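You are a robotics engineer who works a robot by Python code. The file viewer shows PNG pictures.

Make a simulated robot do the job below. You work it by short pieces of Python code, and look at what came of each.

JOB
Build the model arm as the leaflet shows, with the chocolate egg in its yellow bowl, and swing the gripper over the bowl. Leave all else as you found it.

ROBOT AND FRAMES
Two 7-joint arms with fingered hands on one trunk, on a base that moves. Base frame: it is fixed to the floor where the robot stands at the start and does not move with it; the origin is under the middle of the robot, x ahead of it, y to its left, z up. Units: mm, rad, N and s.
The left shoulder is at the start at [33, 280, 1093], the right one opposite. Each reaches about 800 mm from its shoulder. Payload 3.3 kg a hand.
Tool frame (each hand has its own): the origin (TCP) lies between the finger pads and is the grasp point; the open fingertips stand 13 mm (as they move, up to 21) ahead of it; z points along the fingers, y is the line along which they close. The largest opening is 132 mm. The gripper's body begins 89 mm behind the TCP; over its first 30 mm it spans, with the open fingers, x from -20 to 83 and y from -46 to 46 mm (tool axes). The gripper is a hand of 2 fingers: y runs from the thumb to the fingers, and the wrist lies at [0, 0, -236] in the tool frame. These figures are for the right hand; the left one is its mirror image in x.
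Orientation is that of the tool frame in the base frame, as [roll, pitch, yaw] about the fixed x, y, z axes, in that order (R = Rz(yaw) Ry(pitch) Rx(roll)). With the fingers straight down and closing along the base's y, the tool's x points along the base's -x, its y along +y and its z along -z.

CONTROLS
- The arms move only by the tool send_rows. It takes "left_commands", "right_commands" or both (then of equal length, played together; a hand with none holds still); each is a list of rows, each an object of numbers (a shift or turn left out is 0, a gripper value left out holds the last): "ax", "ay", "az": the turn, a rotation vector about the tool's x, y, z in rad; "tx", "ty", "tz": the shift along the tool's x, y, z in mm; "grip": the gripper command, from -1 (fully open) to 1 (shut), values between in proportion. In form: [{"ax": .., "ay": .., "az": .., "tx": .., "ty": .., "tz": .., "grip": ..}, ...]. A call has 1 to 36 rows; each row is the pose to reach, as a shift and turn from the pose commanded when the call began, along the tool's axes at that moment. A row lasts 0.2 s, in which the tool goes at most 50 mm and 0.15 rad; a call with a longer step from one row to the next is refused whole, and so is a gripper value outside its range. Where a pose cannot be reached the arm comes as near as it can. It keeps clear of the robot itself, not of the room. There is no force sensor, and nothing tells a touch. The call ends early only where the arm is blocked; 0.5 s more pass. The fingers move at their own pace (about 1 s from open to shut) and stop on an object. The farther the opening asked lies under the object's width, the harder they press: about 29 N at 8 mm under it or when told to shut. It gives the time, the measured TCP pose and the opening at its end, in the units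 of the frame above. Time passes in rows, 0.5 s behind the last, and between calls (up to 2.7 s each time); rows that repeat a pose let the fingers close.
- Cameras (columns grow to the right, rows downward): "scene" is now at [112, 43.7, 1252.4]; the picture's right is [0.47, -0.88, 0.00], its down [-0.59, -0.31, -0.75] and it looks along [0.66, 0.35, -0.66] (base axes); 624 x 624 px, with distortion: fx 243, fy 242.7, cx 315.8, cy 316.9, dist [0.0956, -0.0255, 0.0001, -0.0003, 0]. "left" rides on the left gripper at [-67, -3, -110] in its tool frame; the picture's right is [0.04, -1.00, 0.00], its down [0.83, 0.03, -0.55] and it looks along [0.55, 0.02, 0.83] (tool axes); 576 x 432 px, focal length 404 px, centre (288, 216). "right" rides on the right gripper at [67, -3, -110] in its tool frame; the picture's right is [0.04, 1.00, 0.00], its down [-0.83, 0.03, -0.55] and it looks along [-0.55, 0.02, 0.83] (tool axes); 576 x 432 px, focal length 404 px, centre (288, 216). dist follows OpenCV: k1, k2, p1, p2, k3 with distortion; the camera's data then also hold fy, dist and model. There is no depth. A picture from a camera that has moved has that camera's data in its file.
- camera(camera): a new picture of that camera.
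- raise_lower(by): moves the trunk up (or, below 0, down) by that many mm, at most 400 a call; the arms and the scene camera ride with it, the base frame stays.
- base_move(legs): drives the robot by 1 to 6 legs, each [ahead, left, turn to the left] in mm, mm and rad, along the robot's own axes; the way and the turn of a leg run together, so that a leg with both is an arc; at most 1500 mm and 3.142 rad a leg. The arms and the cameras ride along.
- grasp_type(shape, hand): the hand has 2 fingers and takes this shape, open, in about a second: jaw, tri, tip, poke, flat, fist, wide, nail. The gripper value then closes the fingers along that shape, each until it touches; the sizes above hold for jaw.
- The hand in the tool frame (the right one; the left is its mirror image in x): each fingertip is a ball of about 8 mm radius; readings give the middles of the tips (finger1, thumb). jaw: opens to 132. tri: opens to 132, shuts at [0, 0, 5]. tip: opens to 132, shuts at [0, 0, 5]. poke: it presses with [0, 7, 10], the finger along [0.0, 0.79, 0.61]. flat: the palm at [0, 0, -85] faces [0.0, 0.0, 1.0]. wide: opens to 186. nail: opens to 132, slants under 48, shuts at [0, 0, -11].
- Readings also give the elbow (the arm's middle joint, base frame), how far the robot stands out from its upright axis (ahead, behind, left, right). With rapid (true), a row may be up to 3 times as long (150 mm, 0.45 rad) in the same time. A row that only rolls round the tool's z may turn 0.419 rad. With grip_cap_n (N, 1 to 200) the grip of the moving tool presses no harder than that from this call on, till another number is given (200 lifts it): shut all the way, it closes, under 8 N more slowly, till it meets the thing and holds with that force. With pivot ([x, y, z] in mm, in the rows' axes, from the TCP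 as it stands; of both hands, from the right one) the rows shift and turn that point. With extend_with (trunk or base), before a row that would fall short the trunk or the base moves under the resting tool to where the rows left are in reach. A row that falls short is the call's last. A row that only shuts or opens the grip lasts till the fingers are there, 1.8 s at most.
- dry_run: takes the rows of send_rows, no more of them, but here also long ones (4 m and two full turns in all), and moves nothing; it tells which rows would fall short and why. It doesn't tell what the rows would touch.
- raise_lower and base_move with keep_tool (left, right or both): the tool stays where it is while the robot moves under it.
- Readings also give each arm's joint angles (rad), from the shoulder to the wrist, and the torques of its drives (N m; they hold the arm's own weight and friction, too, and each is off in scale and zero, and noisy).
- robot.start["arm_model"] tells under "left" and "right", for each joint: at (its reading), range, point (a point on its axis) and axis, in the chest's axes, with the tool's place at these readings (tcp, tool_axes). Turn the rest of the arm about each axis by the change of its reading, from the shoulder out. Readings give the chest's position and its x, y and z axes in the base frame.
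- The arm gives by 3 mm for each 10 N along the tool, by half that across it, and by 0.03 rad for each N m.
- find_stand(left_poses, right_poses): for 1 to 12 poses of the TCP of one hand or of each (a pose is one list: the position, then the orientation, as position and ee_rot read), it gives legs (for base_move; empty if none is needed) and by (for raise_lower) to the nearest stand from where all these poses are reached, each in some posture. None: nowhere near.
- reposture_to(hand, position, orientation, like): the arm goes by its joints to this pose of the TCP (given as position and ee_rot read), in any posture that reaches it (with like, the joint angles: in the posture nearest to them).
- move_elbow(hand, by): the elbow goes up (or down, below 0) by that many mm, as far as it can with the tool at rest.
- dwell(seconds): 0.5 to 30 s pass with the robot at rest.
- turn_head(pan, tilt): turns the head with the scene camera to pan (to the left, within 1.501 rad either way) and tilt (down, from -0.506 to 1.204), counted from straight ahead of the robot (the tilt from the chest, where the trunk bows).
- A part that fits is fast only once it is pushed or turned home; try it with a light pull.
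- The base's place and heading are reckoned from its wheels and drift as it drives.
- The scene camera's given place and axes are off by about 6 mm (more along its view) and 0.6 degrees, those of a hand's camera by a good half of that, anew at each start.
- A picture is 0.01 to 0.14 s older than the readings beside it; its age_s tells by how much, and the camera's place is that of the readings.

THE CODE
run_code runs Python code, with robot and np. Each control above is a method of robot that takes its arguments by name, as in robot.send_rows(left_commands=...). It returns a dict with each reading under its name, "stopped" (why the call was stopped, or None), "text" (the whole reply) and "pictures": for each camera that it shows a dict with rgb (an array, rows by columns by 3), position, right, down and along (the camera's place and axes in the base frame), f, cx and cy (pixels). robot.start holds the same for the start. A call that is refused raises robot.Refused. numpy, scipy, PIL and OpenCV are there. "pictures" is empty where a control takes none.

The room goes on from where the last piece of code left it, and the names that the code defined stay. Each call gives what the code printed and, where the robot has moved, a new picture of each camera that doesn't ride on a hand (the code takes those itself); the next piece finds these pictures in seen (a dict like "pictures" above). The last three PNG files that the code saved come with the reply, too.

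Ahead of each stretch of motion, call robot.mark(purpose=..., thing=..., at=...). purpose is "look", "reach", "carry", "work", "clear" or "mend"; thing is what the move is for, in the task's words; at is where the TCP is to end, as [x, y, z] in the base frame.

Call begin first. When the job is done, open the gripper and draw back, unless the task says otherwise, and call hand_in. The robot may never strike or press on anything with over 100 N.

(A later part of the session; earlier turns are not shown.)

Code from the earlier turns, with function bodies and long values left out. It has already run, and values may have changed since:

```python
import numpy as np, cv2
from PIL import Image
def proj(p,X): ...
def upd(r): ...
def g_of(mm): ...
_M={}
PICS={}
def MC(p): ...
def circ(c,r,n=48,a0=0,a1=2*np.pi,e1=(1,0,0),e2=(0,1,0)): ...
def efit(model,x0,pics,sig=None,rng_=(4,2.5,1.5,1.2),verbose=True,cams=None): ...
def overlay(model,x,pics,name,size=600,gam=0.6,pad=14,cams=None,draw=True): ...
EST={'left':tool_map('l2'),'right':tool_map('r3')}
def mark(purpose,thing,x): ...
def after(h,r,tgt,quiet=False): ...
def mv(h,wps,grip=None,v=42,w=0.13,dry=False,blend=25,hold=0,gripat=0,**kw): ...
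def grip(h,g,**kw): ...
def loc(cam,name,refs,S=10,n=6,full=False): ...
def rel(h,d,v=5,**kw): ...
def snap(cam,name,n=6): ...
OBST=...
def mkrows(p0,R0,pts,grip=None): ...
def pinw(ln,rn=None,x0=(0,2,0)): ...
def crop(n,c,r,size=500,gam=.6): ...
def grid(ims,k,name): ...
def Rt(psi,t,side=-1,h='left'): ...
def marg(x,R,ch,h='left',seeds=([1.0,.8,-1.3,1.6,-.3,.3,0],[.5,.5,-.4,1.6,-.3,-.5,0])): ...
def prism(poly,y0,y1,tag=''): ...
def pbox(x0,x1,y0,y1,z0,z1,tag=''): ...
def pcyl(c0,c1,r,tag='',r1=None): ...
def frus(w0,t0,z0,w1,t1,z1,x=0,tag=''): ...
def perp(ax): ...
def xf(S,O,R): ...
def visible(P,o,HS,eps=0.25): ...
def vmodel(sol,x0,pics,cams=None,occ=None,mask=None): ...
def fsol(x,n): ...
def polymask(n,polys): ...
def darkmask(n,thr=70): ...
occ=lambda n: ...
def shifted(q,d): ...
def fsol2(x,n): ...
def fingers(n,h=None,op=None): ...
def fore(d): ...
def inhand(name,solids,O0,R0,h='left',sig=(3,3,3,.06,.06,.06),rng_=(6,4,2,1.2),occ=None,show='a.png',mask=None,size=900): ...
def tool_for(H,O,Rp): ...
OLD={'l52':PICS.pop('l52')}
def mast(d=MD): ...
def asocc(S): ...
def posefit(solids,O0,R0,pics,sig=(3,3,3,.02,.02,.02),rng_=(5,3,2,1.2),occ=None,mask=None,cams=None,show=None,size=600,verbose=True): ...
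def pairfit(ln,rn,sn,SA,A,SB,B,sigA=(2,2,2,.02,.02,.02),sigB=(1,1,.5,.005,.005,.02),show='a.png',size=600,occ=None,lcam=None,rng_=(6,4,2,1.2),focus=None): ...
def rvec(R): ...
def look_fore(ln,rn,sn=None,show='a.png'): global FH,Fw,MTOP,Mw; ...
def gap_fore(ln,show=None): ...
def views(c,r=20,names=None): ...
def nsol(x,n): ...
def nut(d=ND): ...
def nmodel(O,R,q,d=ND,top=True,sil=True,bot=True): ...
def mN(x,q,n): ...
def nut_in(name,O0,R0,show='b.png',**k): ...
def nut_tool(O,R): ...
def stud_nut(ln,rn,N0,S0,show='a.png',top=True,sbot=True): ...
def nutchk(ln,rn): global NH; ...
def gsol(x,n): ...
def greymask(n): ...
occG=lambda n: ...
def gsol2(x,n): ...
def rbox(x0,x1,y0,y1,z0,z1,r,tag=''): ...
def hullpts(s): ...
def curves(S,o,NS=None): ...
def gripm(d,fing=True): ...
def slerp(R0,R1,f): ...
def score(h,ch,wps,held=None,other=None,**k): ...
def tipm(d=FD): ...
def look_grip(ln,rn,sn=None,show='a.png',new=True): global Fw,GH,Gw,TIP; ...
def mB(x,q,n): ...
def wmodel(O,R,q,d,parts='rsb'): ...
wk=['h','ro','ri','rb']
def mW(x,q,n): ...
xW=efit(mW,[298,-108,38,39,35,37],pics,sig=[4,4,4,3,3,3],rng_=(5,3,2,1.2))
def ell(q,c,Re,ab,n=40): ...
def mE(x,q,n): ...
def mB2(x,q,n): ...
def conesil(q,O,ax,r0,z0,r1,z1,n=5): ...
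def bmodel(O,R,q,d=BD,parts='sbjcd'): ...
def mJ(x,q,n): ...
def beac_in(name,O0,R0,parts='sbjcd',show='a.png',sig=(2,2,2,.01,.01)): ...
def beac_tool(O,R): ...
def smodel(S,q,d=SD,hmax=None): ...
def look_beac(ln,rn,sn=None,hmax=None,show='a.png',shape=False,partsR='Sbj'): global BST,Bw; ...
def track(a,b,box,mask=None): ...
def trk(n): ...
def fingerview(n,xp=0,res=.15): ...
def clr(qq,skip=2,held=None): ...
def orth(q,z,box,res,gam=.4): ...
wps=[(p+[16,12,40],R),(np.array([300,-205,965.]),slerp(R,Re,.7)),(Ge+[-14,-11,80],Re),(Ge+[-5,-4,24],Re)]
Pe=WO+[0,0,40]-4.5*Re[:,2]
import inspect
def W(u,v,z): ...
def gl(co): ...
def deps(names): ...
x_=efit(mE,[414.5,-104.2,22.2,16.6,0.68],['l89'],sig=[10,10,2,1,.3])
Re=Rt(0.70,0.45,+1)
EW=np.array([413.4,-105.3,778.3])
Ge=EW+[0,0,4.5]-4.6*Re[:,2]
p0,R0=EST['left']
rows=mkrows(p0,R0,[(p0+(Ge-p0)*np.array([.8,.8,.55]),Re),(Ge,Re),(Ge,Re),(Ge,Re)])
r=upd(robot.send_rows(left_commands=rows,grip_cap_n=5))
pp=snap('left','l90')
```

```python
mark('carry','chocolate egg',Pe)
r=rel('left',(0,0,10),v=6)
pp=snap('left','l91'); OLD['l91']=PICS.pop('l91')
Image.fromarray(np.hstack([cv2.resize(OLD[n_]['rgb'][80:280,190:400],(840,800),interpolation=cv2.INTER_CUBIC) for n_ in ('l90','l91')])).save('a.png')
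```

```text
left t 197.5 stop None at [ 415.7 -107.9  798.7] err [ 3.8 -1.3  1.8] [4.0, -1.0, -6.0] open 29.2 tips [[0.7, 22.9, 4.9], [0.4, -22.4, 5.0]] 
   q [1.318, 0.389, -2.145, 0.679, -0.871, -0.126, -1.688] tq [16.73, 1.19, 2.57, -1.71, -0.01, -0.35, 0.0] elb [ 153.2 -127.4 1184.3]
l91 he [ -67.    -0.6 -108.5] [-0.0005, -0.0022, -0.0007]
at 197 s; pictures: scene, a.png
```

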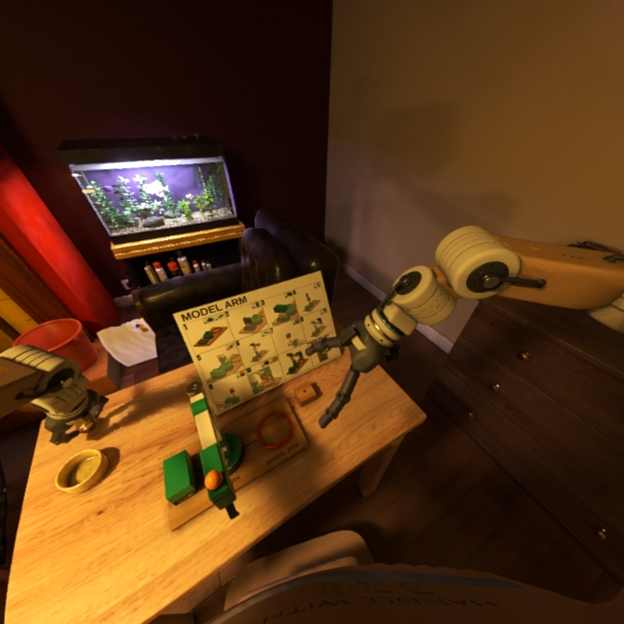

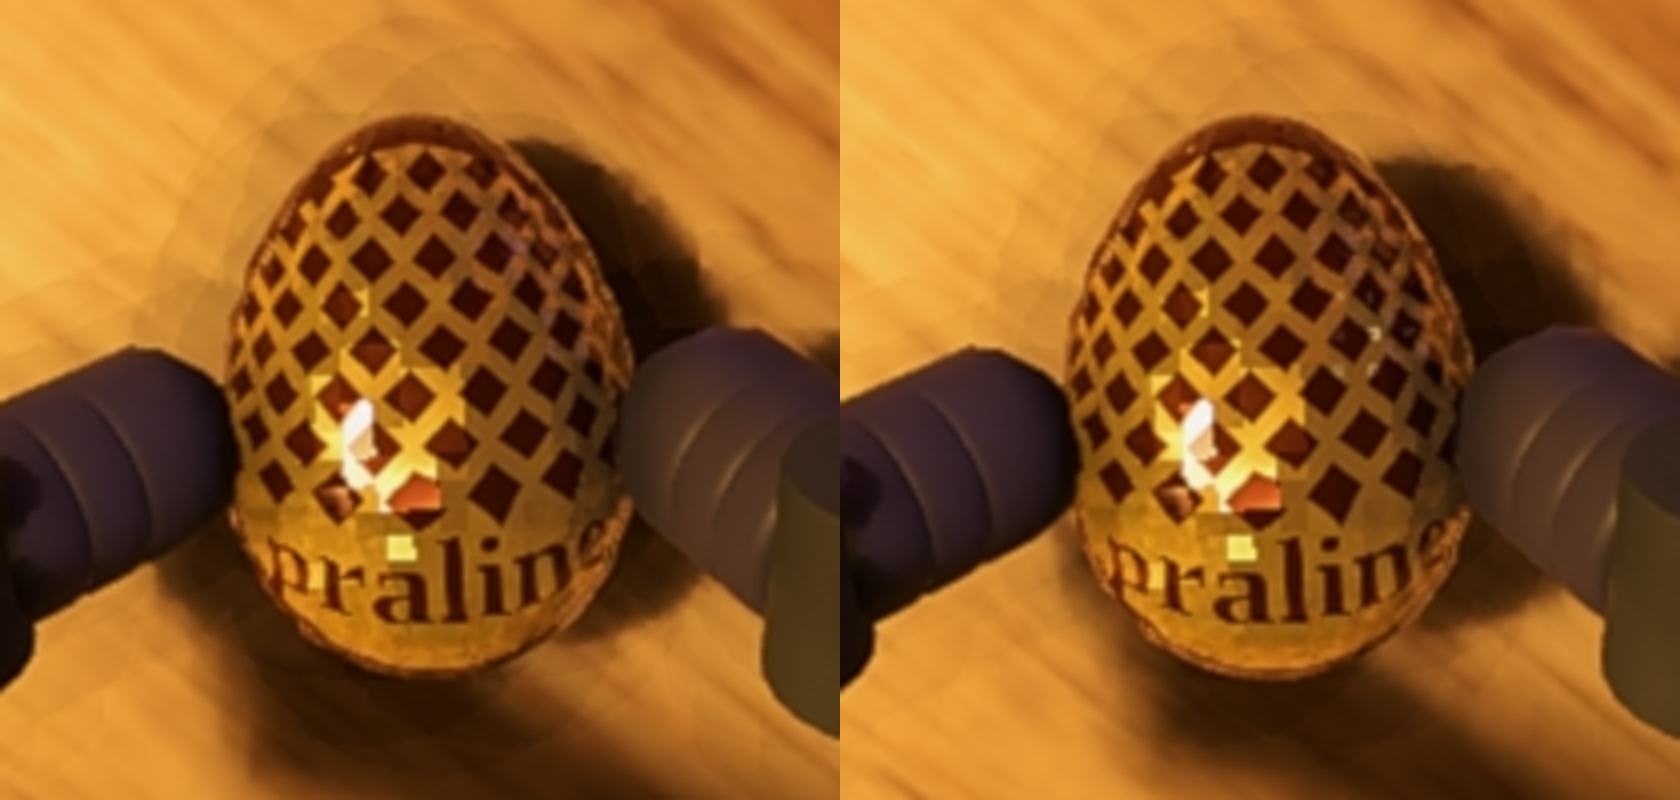

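```python
loc('left','l92',['l89','l3','l17','s3','s7'])
WO_=np.array([298.5,-109.5,0])
Pe=WO_+[0,0,799.5]-4.9*Re[:,2]-1.0*Re[:,1]
p0=EST['left'][0]
w2=[(p0+[-12,0,50],Re),(Pe+[14,0,47],Re),(Pe+[0,0,19],Re)]
print(Pe, mv('left',w2,v=24,dry=True))
r=mv('left',w2,v=24)
try: loc('left','l93',['l89','l92','l3','l17','s3','s7','l25'])
except Exception as e: print('fail',e)
Image.fromarray(PICS['l93']['rgb']).resize((1152,864),Image.BICUBIC).save('a.png')
```

```text
l92 he [ -67.    -0.6 -108.5] [-0.0005, -0.0022, -0.0007]
('n', 'l92') [-2.3 -2.   0.4 -0.6  0.5  0.1] +- [0.2 0.2 0.2 1.2 1.1 0.8]
l92-l89T 20/25; l92-l17T 3/5; l92-s7T 3/3
tool [ 412.4 -107.6  797.8] vs est [ 0.5 -1.   0.9] [ 4.5 -1.2 -5.8]
9 every row is in reach
[ 297.5 -111.6  803.9] True
left t 199.8 stop None at [ 300.2 -110.6  822.6] err [ 2.6  1.  -0.3] [-4.0, 2.0, 3.0] open 28.9 tips [[0.7, 22.9, 4.9], [0.3, -21.5, 3.7]] 
   q [1.435, 0.7, -2.075, 1.564, -1.103, -0.541, -1.255] tq [13.75, 1.11, 4.55, 0.01, -0.16, -0.23, -0.1] elb [ 144.4  -40.6 1219.9]
l93 he [ -66.3   -2.1 -109.9] [0.0001, -0.0028, 0.0008]
('n', 'l93') [-1.3 -2.1  0.4 -0.5  0.8  1.1] +- [0.2 0.2 0.1 1.1 1.1 0.7]
l93-l89T 4/4; l93-l92T 5/5; l93-l3T 17/18; l93-l17T 5/5; l93-s3T 21/21; l93-s7T 24/24
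tool [ 297.9 -112.2  822.6] vs est [ 0.4 -0.5 -0.3] [-3.   1.1  2.4]
at 200 s; pictures: scene, a.png
```

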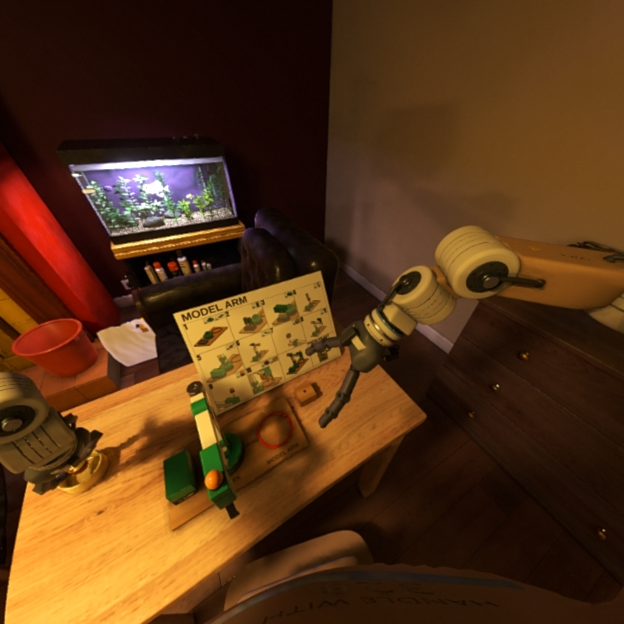

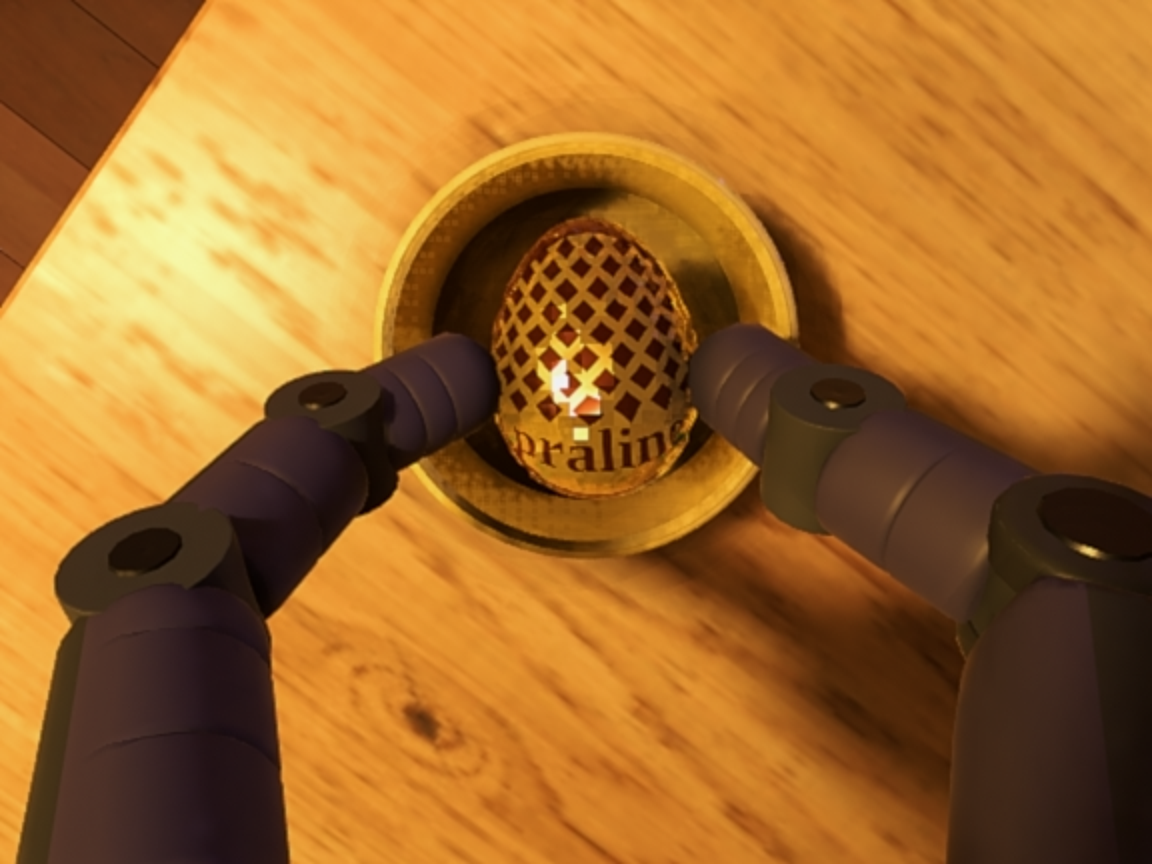

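```python
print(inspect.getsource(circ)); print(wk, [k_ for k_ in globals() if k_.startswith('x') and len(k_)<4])
q_=MC('l93'); pt,Rtool=EST['left']
def mB(x,q,n):
    c0=np.array([x[0],x[1],0]); a=0.70
    if n=='l93':
        return [c0+circ([0,0,x[2]-1.5],x[3],40,a-1.4,a+1.4),c0+circ([0,0,x[2]-1.5],x[3],20,a+np.pi-.8,a+np.pi+.8),c0+circ([0,0,x[4]],x[5],16,a+.3,a+1.2),c0+circ([0,0,x[4]],x[5],10,a+2.1,a+2.6),c0+circ([0,0,x[4]],x[5],10,a-2.7,a-2.2)]
x_=efit(mB,[298.5,-109.5,801.7,39,769.5,34],['l93'],sig=[5,5,.3,2,.3,3])
overlay(mB,x_,['l93'],'a.png',size=900)
# finger plane view
Y,Z=np.meshgrid(np.arange(70,-70,-.1),np.arange(-45,35,.1)); X=pt+Y.reshape(-1,1)*Rtool[:,1]+Z.reshape(-1,1)*Rtool[:,2]
uv_=proj(q_,X).reshape(Y.shape+(2,)).astype(np.float32); im_=cv2.remap(q_['rgb'],uv_[...,0],uv_[...,1],cv2.INTER_CUBIC); im_=(255*(im_/255.)**.5).astype(np.uint8).copy()
for y_ in range(-60,61,10):
    cv2.putText(im_,str(y_),(int((70-y_)*10)-10,14),0,.5,(255,255,255),1)
    for z_ in range(-40,31,10): cv2.circle(im_,(int((70-y_)*10),int((z_+45)*10)),2,(0,255,255),-1); cv2.putText(im_,str(z_),(2,int((z_+45)*10)+4),0,.5,(255,255,255),1)
Image.fromarray(im_).save('b.png')
```

```text
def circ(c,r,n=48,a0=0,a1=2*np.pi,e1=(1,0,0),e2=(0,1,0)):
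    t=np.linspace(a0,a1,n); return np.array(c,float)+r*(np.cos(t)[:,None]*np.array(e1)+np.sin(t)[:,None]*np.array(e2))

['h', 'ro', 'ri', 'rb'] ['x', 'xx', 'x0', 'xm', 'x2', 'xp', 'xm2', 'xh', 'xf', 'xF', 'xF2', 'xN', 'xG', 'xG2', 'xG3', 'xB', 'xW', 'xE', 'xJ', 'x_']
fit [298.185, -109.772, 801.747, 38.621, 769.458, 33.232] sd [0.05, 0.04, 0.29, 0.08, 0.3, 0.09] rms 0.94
at 200 s; pictures: a.png, b.png
```

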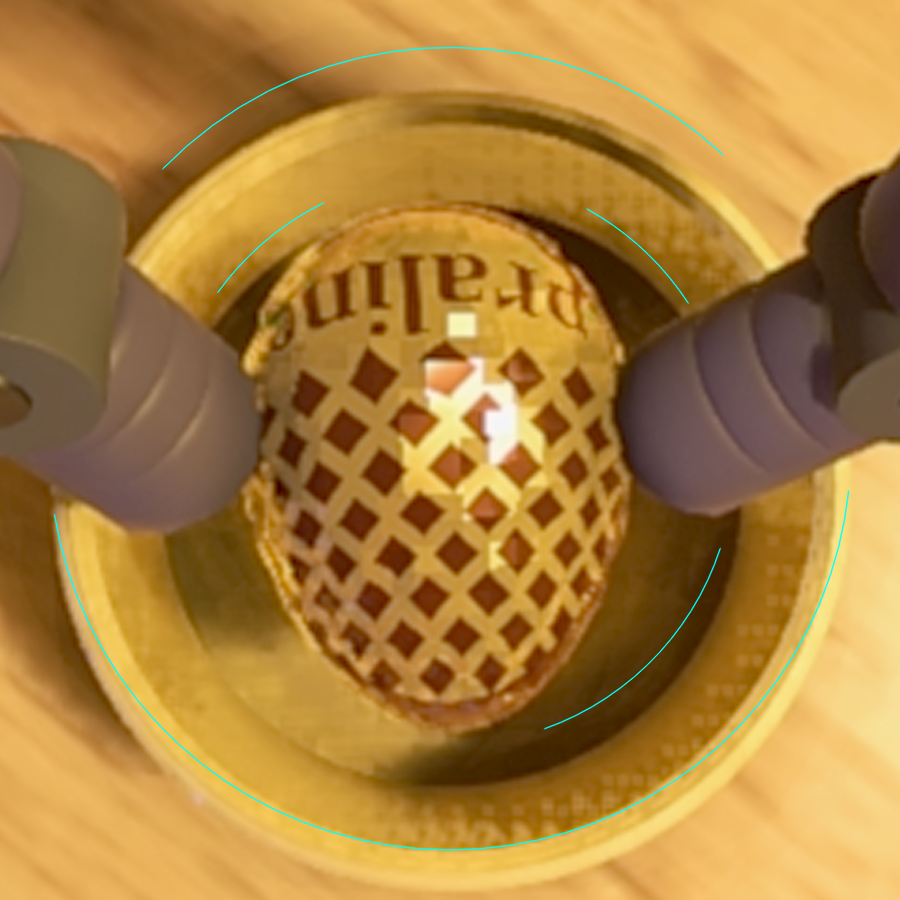

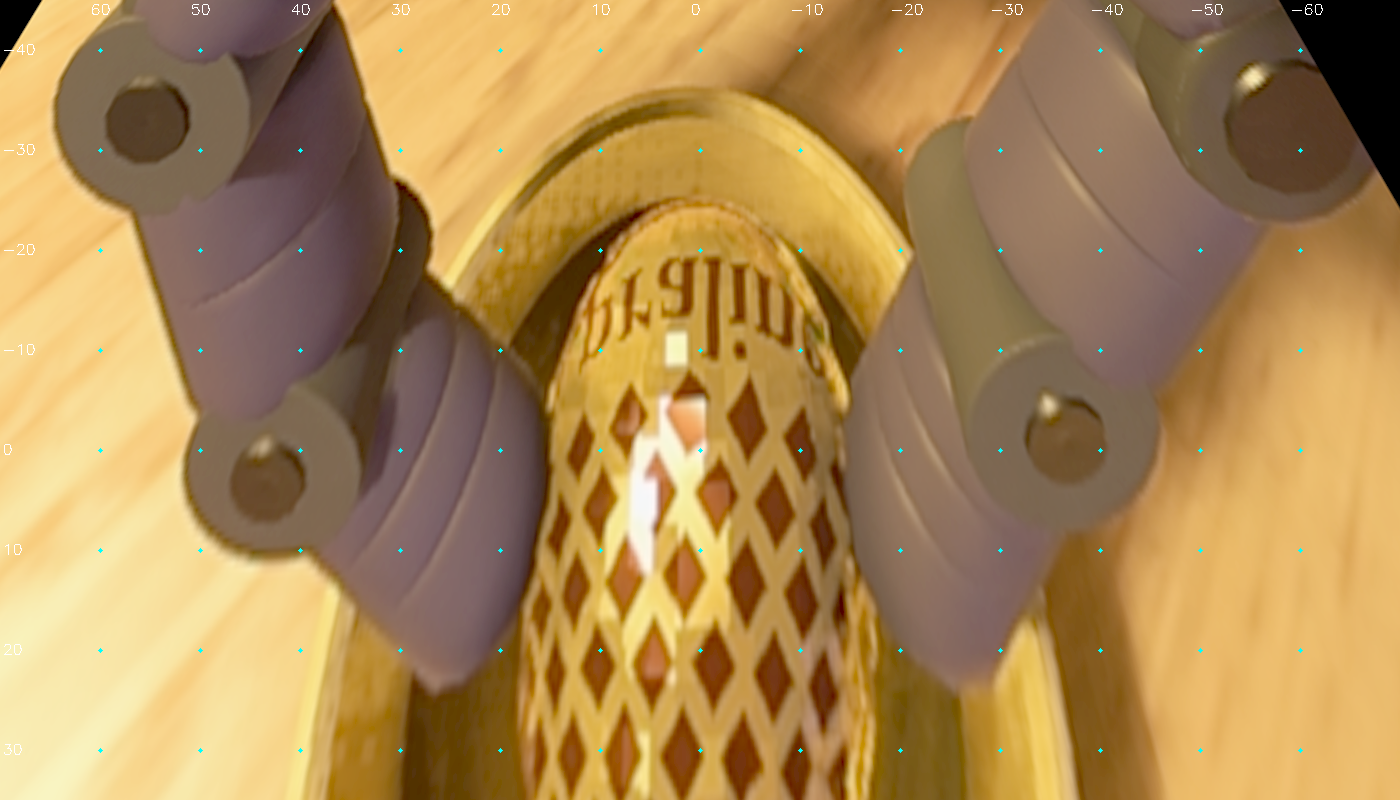

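```python
print(xW)
x_=efit(mB,[298.2+3.0,-109.8+2.6,801.7,38.6,769.5,33],['l93'],sig=[5,5,.3,2,.3,3])
def mB2(x,q,n):
    c0=np.array([x[0],x[1],0]); return [c0+circ([0,0,x[2]-1.5],x[3],60),c0+circ([0,0,x[2]-.7],x[3]-3.2,60),c0+circ([0,0,x[4]],x[5],40),c0+circ([0,0,762.3],x[3]-3,40)]
overlay(mB2,x_,['l93','l89','l92','l17','s3','s7','l66','l67','r22'],'a.png',size=520)
```

```text
[ 299.3 -109.4   40.4   35.8   37.4   37.9]
fit [301.258, -107.09, 801.731, 38.295, 769.475, 33.736] sd [0.03, 0.02, 0.29, 0.08, 0.3, 0.07] rms 0.48
at 200 s; pictures: a.png
```

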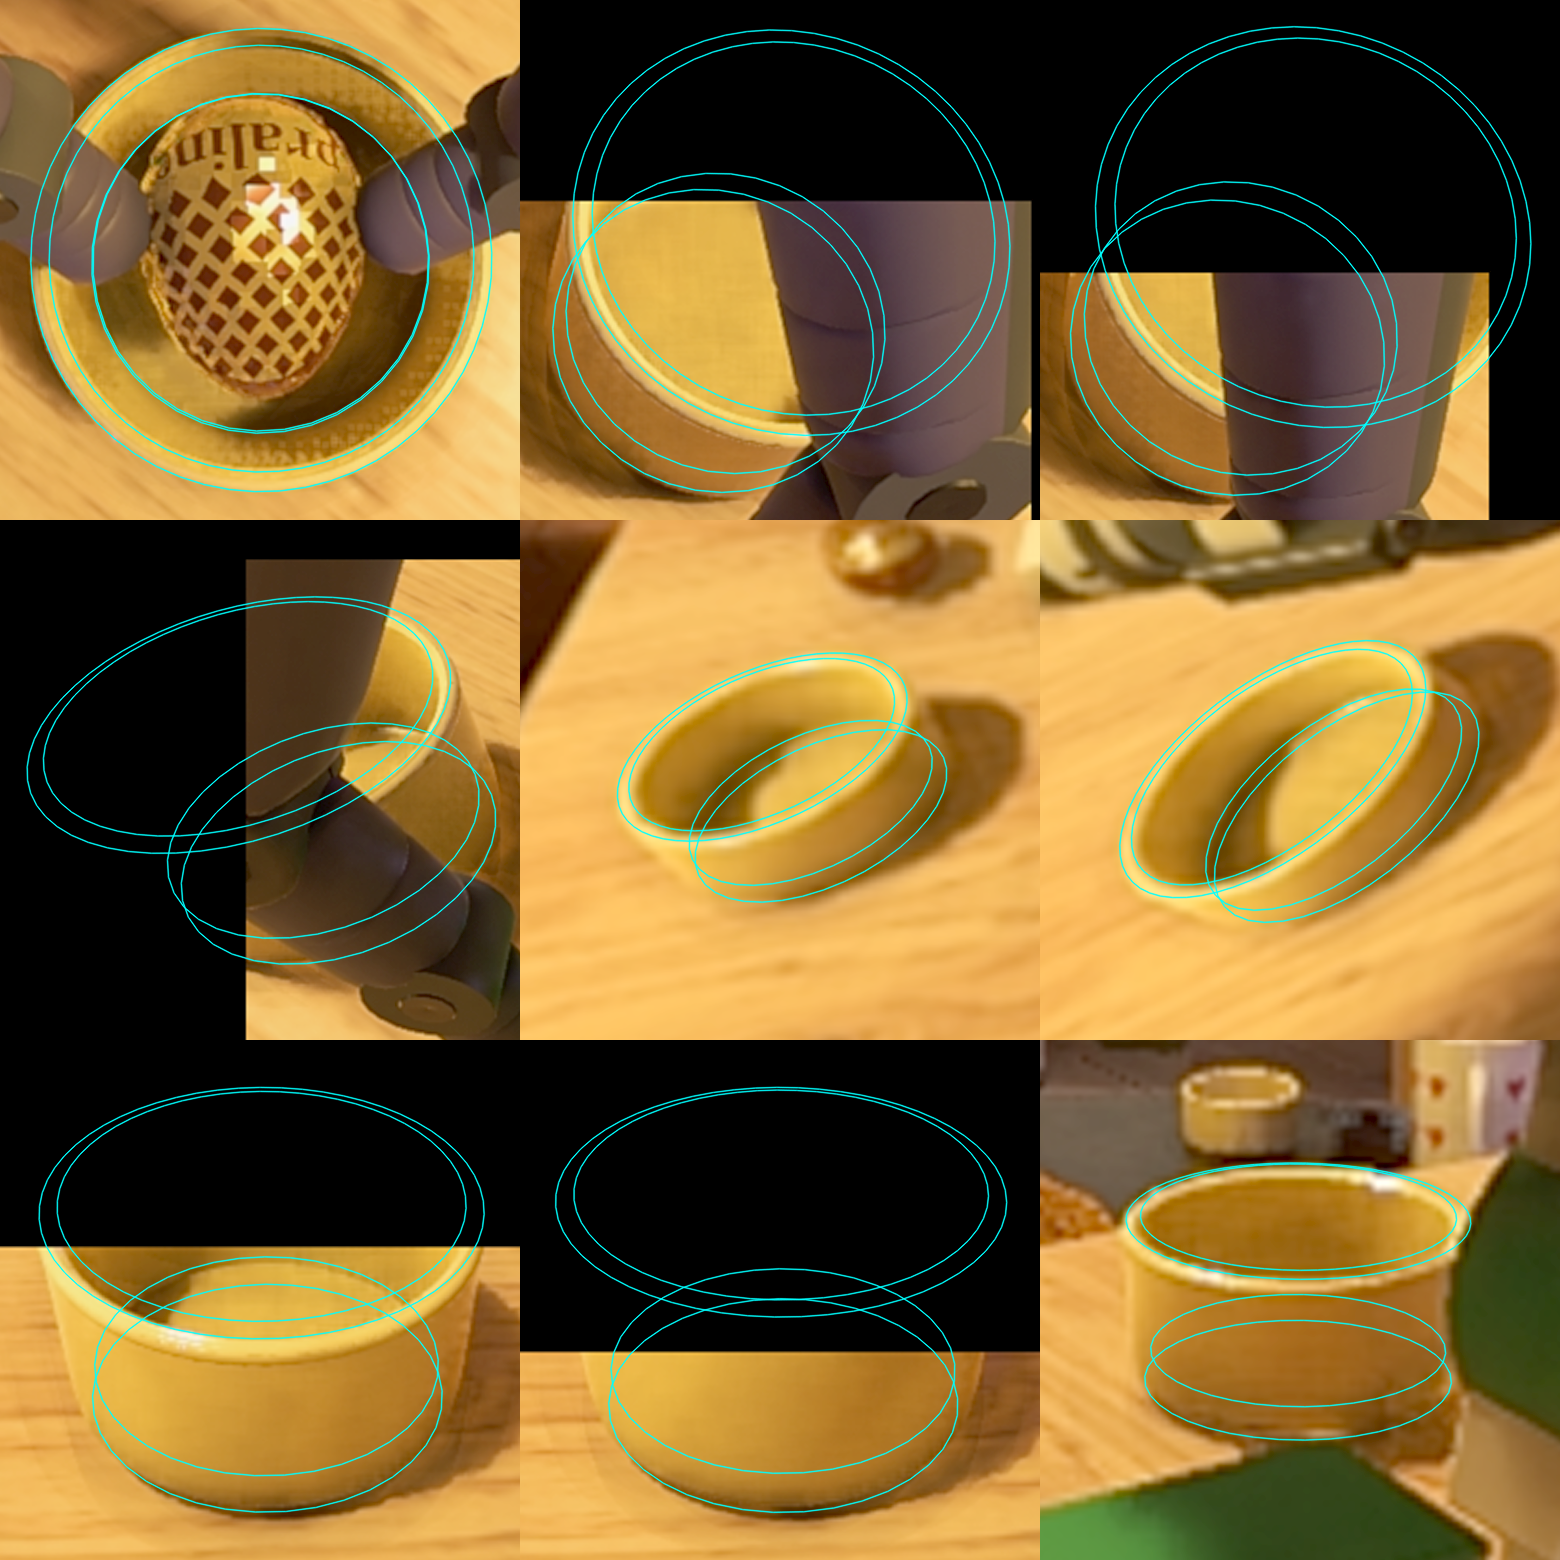

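```python
def mB3(x,q,n):
    # torus rim: centre radius x[3], tube radius x[6], centre height x[2]
    c0=np.array([x[0],x[1],x[2]]); o=q['position']-c0; a=np.arctan2(o[1],o[0])
    def sil(a0,a1,sgn,k=24):
        t=np.linspace(a0,a1,k); er=np.c_[np.cos(t),np.sin(t),0*t]; P=c0+x[3]*er; d=q['position']-P; dr=(d*er).sum(1); dz=d[:,2]
        D=np.hypot(dr,dz); ang=np.arctan2(dz,dr)-sgn*np.arccos(x[6]/D)
        return P+x[6]*(np.cos(ang)[:,None]*er+np.sin(ang)[:,None]*[0,0,1])
    fl=lambda a0,a1,k=12: circ([x[0],x[1],x[4]],x[5],k,a0,a1)
    if n=='l93': a=.7; return [sil(a-1.4,a+1.4,1,40),sil(a+np.pi-.8,a+np.pi+.8,1),fl(a+.3,a+1.2,16),fl(a+2.1,a+2.6),fl(a-2.7,a-2.2)]
    if n=='l89': return [sil(a-.9,a+.4,1)]
    if n=='l92': return [sil(a-.55,a+.1,1)]
    if n=='l66': return [sil(a-.9,a+.9,1),sil(a-.8,a+.8,-1),fl(a+np.pi-.6,a+np.pi+.6)]
    if n=='r22': return [sil(a+np.pi-1.2,a+np.pi+1.2,1),sil(a-1,a+1,-1)]
    if n=='l17': return [sil(a+1.6,a+2.3,1),fl(a+2.3,a+2.9)]
    return [sil(a+np.pi-1.3,a+np.pi+1.3,1)]
nm_=['l93','l89','l92','l66','r22','l17']
xB3=efit(mB3,[301.3,-107.1,797.7,37.4,769,33.8,1.9],nm_,sig=[3,3,3,2,3,3,.6],rng_=(3,2,1.5,1.2))
overlay(mB3,xB3,nm_,'a.png',size=520)
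```

```text
fit [301.09, -107.015, 797.758, 37.288, 768.011, 33.965, 1.533] sd [0.02, 0.02, 0.03, 0.03, 0.08, 0.04, 0.03] rms 0.7
at 200 s; pictures: a.png
```

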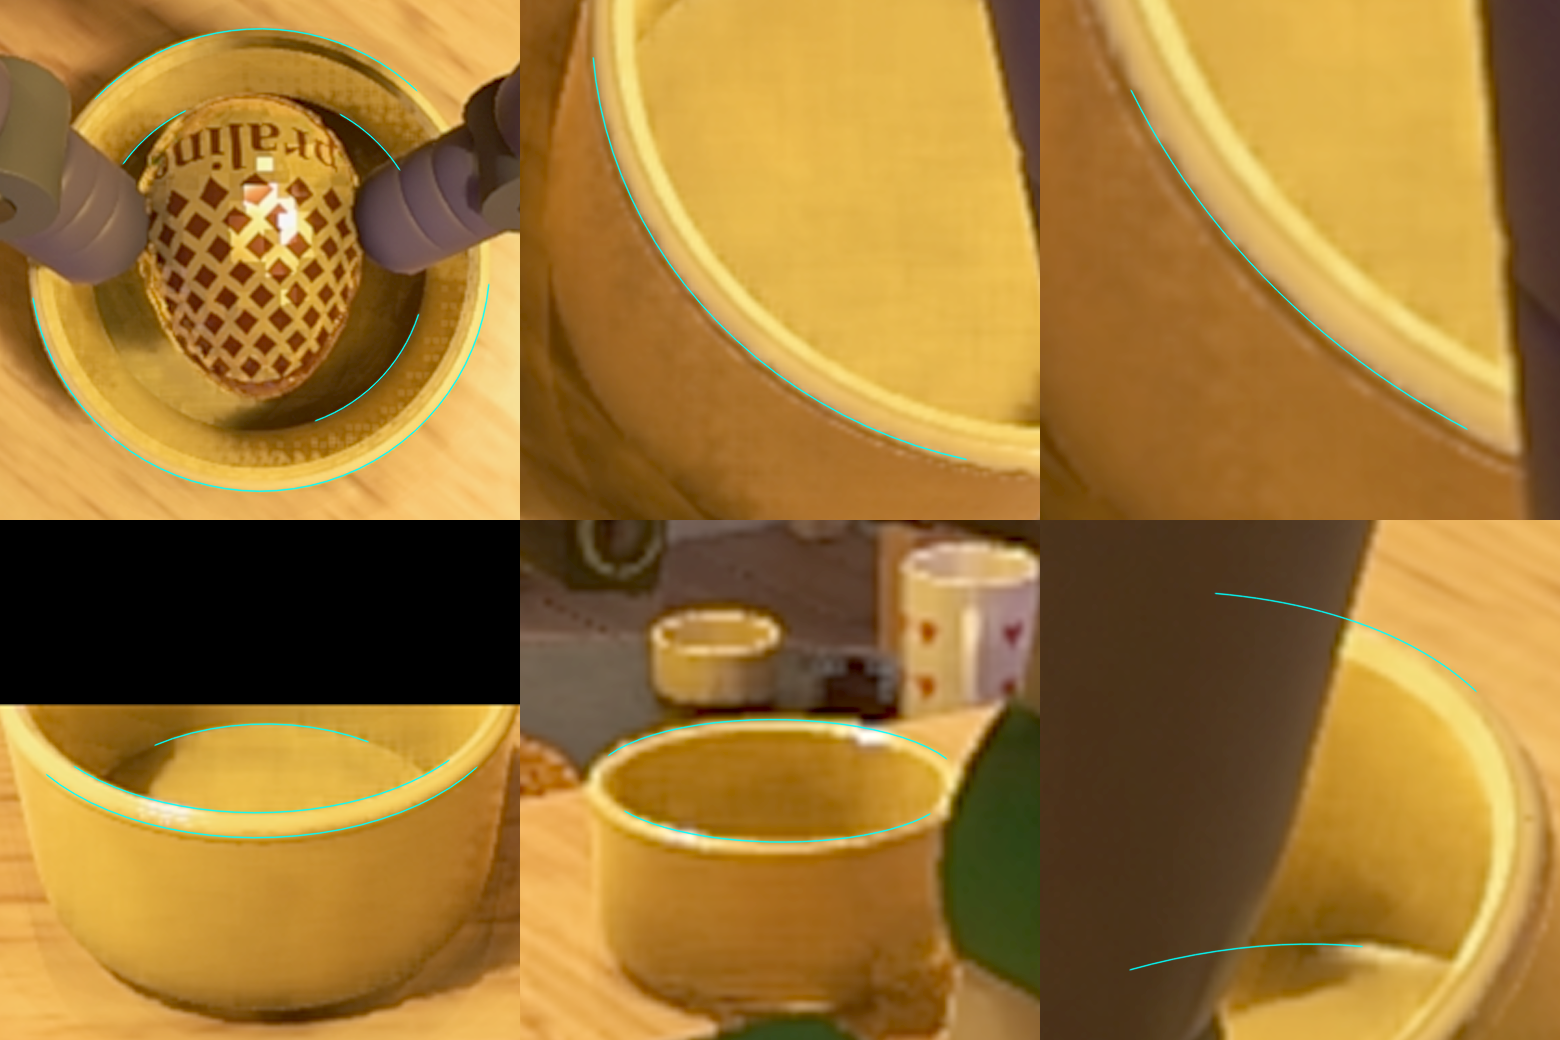

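```python
WC=np.array([301.1,-107.0,797.6]); rimP=circ(WC,37.3,180)
def fclear(P,R,op=0.):
    out=[]
    for a_,b_ in (((0.5,22.9+op,4.9),(0.5,37.3+op,-13)),((0.3,-22.2-op,4.6),(0.3,-32-op,-16))):
        S_=P+np.linspace(a_,b_,30)@R.T; out.append(np.linalg.norm(S_[:,None]-rimP[None],axis=2).min()-8.2-1.7)
    return np.round(out,1)
for zb in (802,800,798,797,796,795,794):
    for dy in (-.5,-1,-1.5):
        P_=np.r_[WC[:2],zb]-4.8*Re[:,2]+dy*Re[:,1]
        print(zb,dy,fclear(P_,Re),fclear(P_,Re,2.3),end=' | ')
    print('drop',round(zb-6.6-16.8-768,1))
```

```text
802 -0.5 [3.8 5. ] [2.2 3. ] | 802 -1 [4.2 4.6] [2.5 2.6] | 802 -1.5 [4.5 4.2] [2.9 2.2] | drop 10.6
800 -0.5 [2.5 4.1] [0.8 2.1] | 800 -1 [2.8 3.6] [1.2 1.6] | 800 -1.5 [3.2 3.2] [1.5 1.2] | drop 8.6
798 -0.5 [1.1 3.1] [-0.6  1.1] | 798 -1 [1.4 2.6] [-0.2  0.7] | 798 -1.5 [1.8 2.2] [0.1 0.2] | drop 6.6
797 -0.5 [0.4 2.5] [-1.3  0.6] | 797 -1 [0.7 2.1] [-0.9  0.1] | 797 -1.5 [1.1 1.7] [-0.5 -0.3] | drop 5.6
796 -0.5 [-0.3  2. ] [-2.   0.1] | 796 -1 [0.1 1.6] [-1.6 -0.4] | 796 -1.5 [0.4 1.2] [-1.2 -0.8] | drop 4.6
795 -0.5 [-1.   1.5] [-2.6 -0.4] | 795 -1 [-0.6  1.1] [-2.3 -0.9] | 795 -1.5 [-0.3  0.7] [-1.9 -1.3] | drop 3.6
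794 -0.5 [-1.7  1. ] [-3.3 -0.9] | 794 -1 [-1.3  0.6] [-3.  -1.4] | 794 -1.5 [-1.   0.2] [-2.6 -1.8] | drop 2.6
at 200 s; pictures: none, as the robot has not moved
```

```python
Pe=np.r_[WC[:2],798.5]-4.8*Re[:,2]-1.5*Re[:,1]
mark('carry','chocolate egg',Pe)
p0,R0=EST['left']
rows=mkrows(p0,R0,[(p0+(Pe-p0)*np.array([.8,.8,.42]),Re),(p0+(Pe-p0)*np.array([1,1,.8]),Re),(Pe,Re)])
r=upd(robot.send_rows(left_commands=rows)); after('left',r,(Pe,Re))
try: loc('left','l94',['l93','l92','l3','s3','s7'])
except Exception as e: print('fail',e)
print(fclear(*EST['left']),fclear(*EST['left'],2))
Image.fromarray(PICS['l94']['rgb']).resize((1152,864),Image.BICUBIC).save('a.png')
```

```text
left t 201.7 stop None at [ 303.3 -107.9  802.8] err [ 2.8  1.6 -0. ] [-4.0, 2.0, 3.0] open 28.9 tips [[0.7, 22.9, 4.9], [0.3, -21.5, 3.7]] 
   q [1.386, 0.681, -2.087, 1.491, -1.031, -0.539, -1.307] tq [13.04, 0.54, 4.19, -0.08, -0.13, -0.27, -0.06] elb [ 147.4  -41.5 1206.3]
l94 he [ -66.6   -2.7 -109.3] [-0.002, -0.0019, 0.0003]
('n', 'l94') [-1.4 -2.   1.  -0.8  0.1  0.1] +- [0.2 0.2 0.1 1.1 1.1 0.7]
l94-l93T 25/32; l94-l92T 3/3; l94-l3T 12/12; l94-s3T 12/12; l94-s7T 11/12
tool [ 301.6 -109.5  802.9] vs est [1.1 0.  0.1] [-2.7  2.2  2.7]
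[2.8 2. ] [1.3 0.2]
at 202 s; pictures: scene, a.png
```

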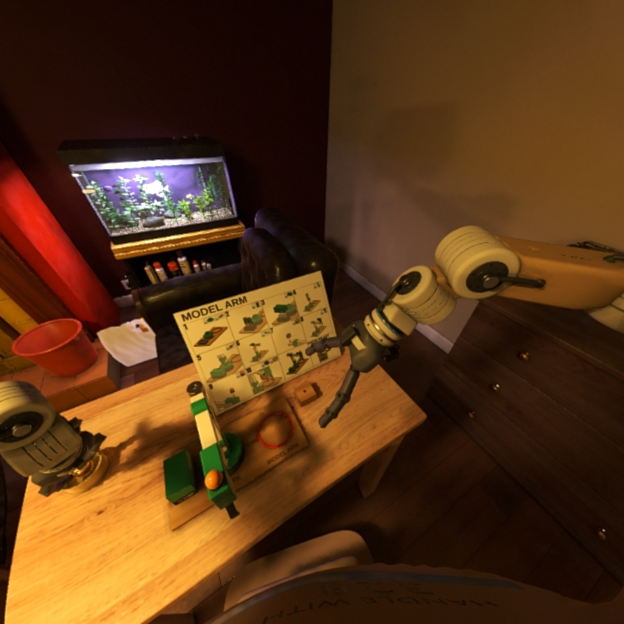

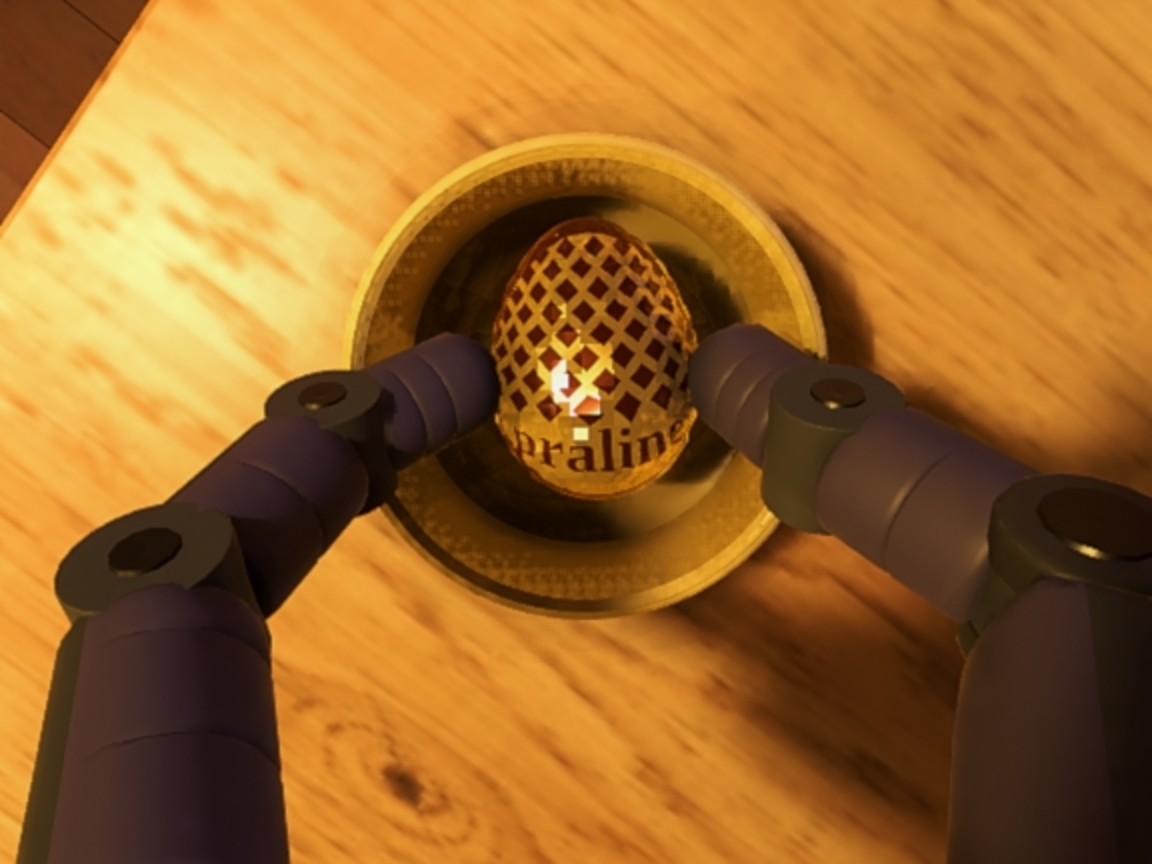

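```python
mark('clear','chocolate egg',EST['left'][0])
r=grip('left',g_of(33.5))
pp=snap('left','l95'); OLD['l95']=PICS.pop('l95'); Image.fromarray(pp['rgb']).resize((1152,864),Image.BICUBIC).save('a.png')
```

```text
left t 202.4 stop None at [ 303.  -107.9  802.9] err [ 1.4  1.6 -0. ] [-2.0, -1.0, -0.0] open 32.1 tips [[-0.3, 24.4, 5.2], [0.3, -24.1, 4.9]] 
   q [1.386, 0.681, -2.087, 1.491, -1.031, -0.539, -1.307] tq [13.69, 1.11, 4.42, -0.1, -0.06, -0.26, -0.02] elb [ 147.4  -41.5 1206.3]
l95 he [ -66.6   -2.5 -109.3] [-0.0021, -0.0019, 0.0006]
at 205 s; pictures: scene, a.png
```

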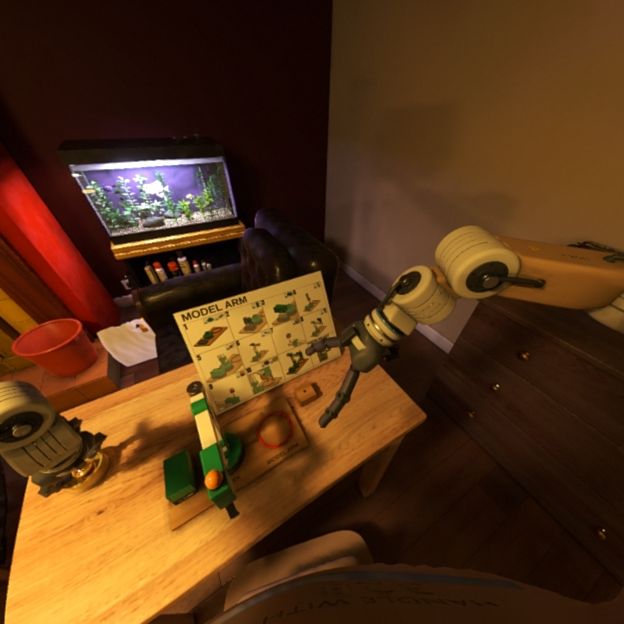

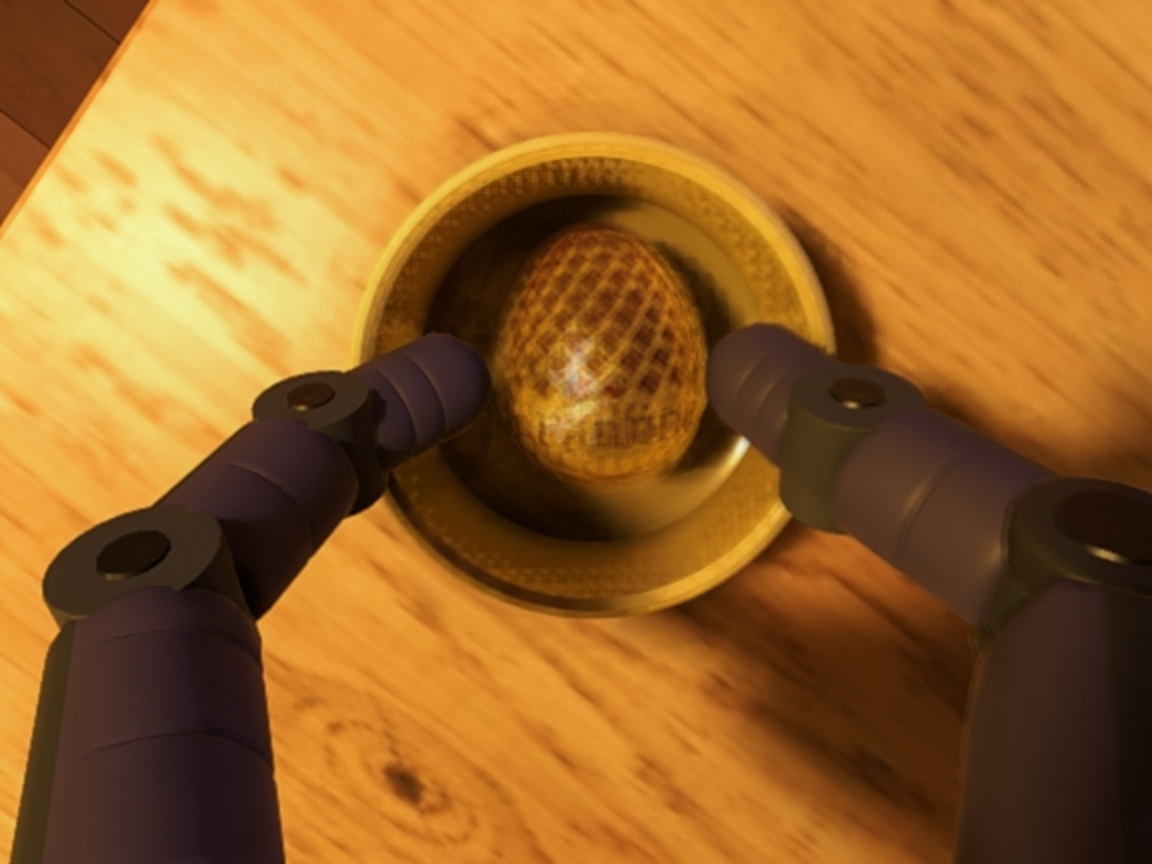

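```python
loc('left','l96',['l93','l94','l92','l3','s3','s7'])
Image.fromarray(PICS['l96']['rgb']).resize((1152,864),Image.BICUBIC).save('a.png')
print(OBST['mast'],OBST['fore'],OBST['mgrip'],OBST['beacon'],OBST['turn'],OBST['nut'])
print(_M['left'][-2:])
```

```text
l96 he [ -66.6   -2.8 -109.3] [-0.002, -0.0019, 0.0005]
('n', 'l96') [-1.4 -2.1  0.9 -0.6 -0.1  0.2] +- [0.2 0.2 0.1 1.1 1.  0.6]
l96-l93T 20/30; l96-l94T 29/47; l96-l3T 11/11; l96-s3T 13/15; l96-s7T 12/13
tool [ 301.4 -109.6  803. ] vs est [-0.2 -0.1  0. ] [ 0.3 -0.1  0. ]
[(167.8, -379.6, 837, 20), (170.65, -379.6, 852, 20), (173.5, -379.6, 867, 20), (176.35000000000002, -379.6, 882, 20), (179.20000000000002, -379.6, 897, 20), (182.05, -379.6, 912, 20), (184.9, -379.6, 927, 20), (186.8, -379.6, 932, 22)] [(np.float64(237.6919002186976), np.float64(-378.8000485992127), np.float64(958.45), 19), (np.float64(235.6922242099497), np.float64(-378.83604665524416), np.float64(971.45), 8), (np.float64(209.69643609622693), np.float64(-379.30402138365355), np.float64(963.45), 22), (np.float64(191.6993520174958), np.float64(-379.628003887937), np.float64(965.45), 22), (np.float64(167.70323991252093), np.float64(-380.0599805603149), np.float64(960.45), 19), (np.float64(147.70647982504187), np.float64(-380.41996112062986), np.float64(959.45), 18), (np.float64(127.70971973756284), np.float64(-380.7799416809448), np.float64(958.45), 17), (np.float64(107.71295965008377), np.float64(-381.1399222412597), np.float64(955.45), 20), (np.float64(87.71619956260473), np.float64(-381.4999028015746), np.float64(955.45), 23)] [(np.float64(89.11407030511275), np.float64(-380.77250220428874), np.float64(979.2796956124596), 17), (np.float64(67.11763420888579), np.float64(-381.1684808206352), np.float64(979.2796956124596), 17), (np.float64(44.121360108284875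), np.float64(-381.58245846499733), np.float64(979.2796956124596), 19), (np.float64(45.121198112658824), np.float64(-381.56445943698156), np.float64(955.2796956124596), 21), (np.float64(45.121198112658824), np.float64(-381.56445943698156), np.float64(935.2796956124596), 21), (np.float64(69.1173102176337), np.float64(-381.13248276460365), np.float64(900.2796956124596), 8), (np.float64(20.125248003310006), np.float64(-382.01443513737524), np.float64(900.2796956124596), 8), (np.float64(64.11812019576394), np.float64(-381.2224779046824), np.float64(872.2796956124596), 7), (np.float64(25.12443802517977), np.float64(-381.92443999729653), np.float64(872.2796956124596), 7)] [(44, -382, 1003, 16)] [(167.8, -379.6, 790, 42)] [(235.5, -378.6, 972, 19)]
(array([-1.2, -0.4, -2.6,  0. , -1.5, -2. , -3. ]), array([3. , 2.6, 2.6, 2.5, 1.5, 2. , 3. ]))
at 208 s; pictures: a.png
```

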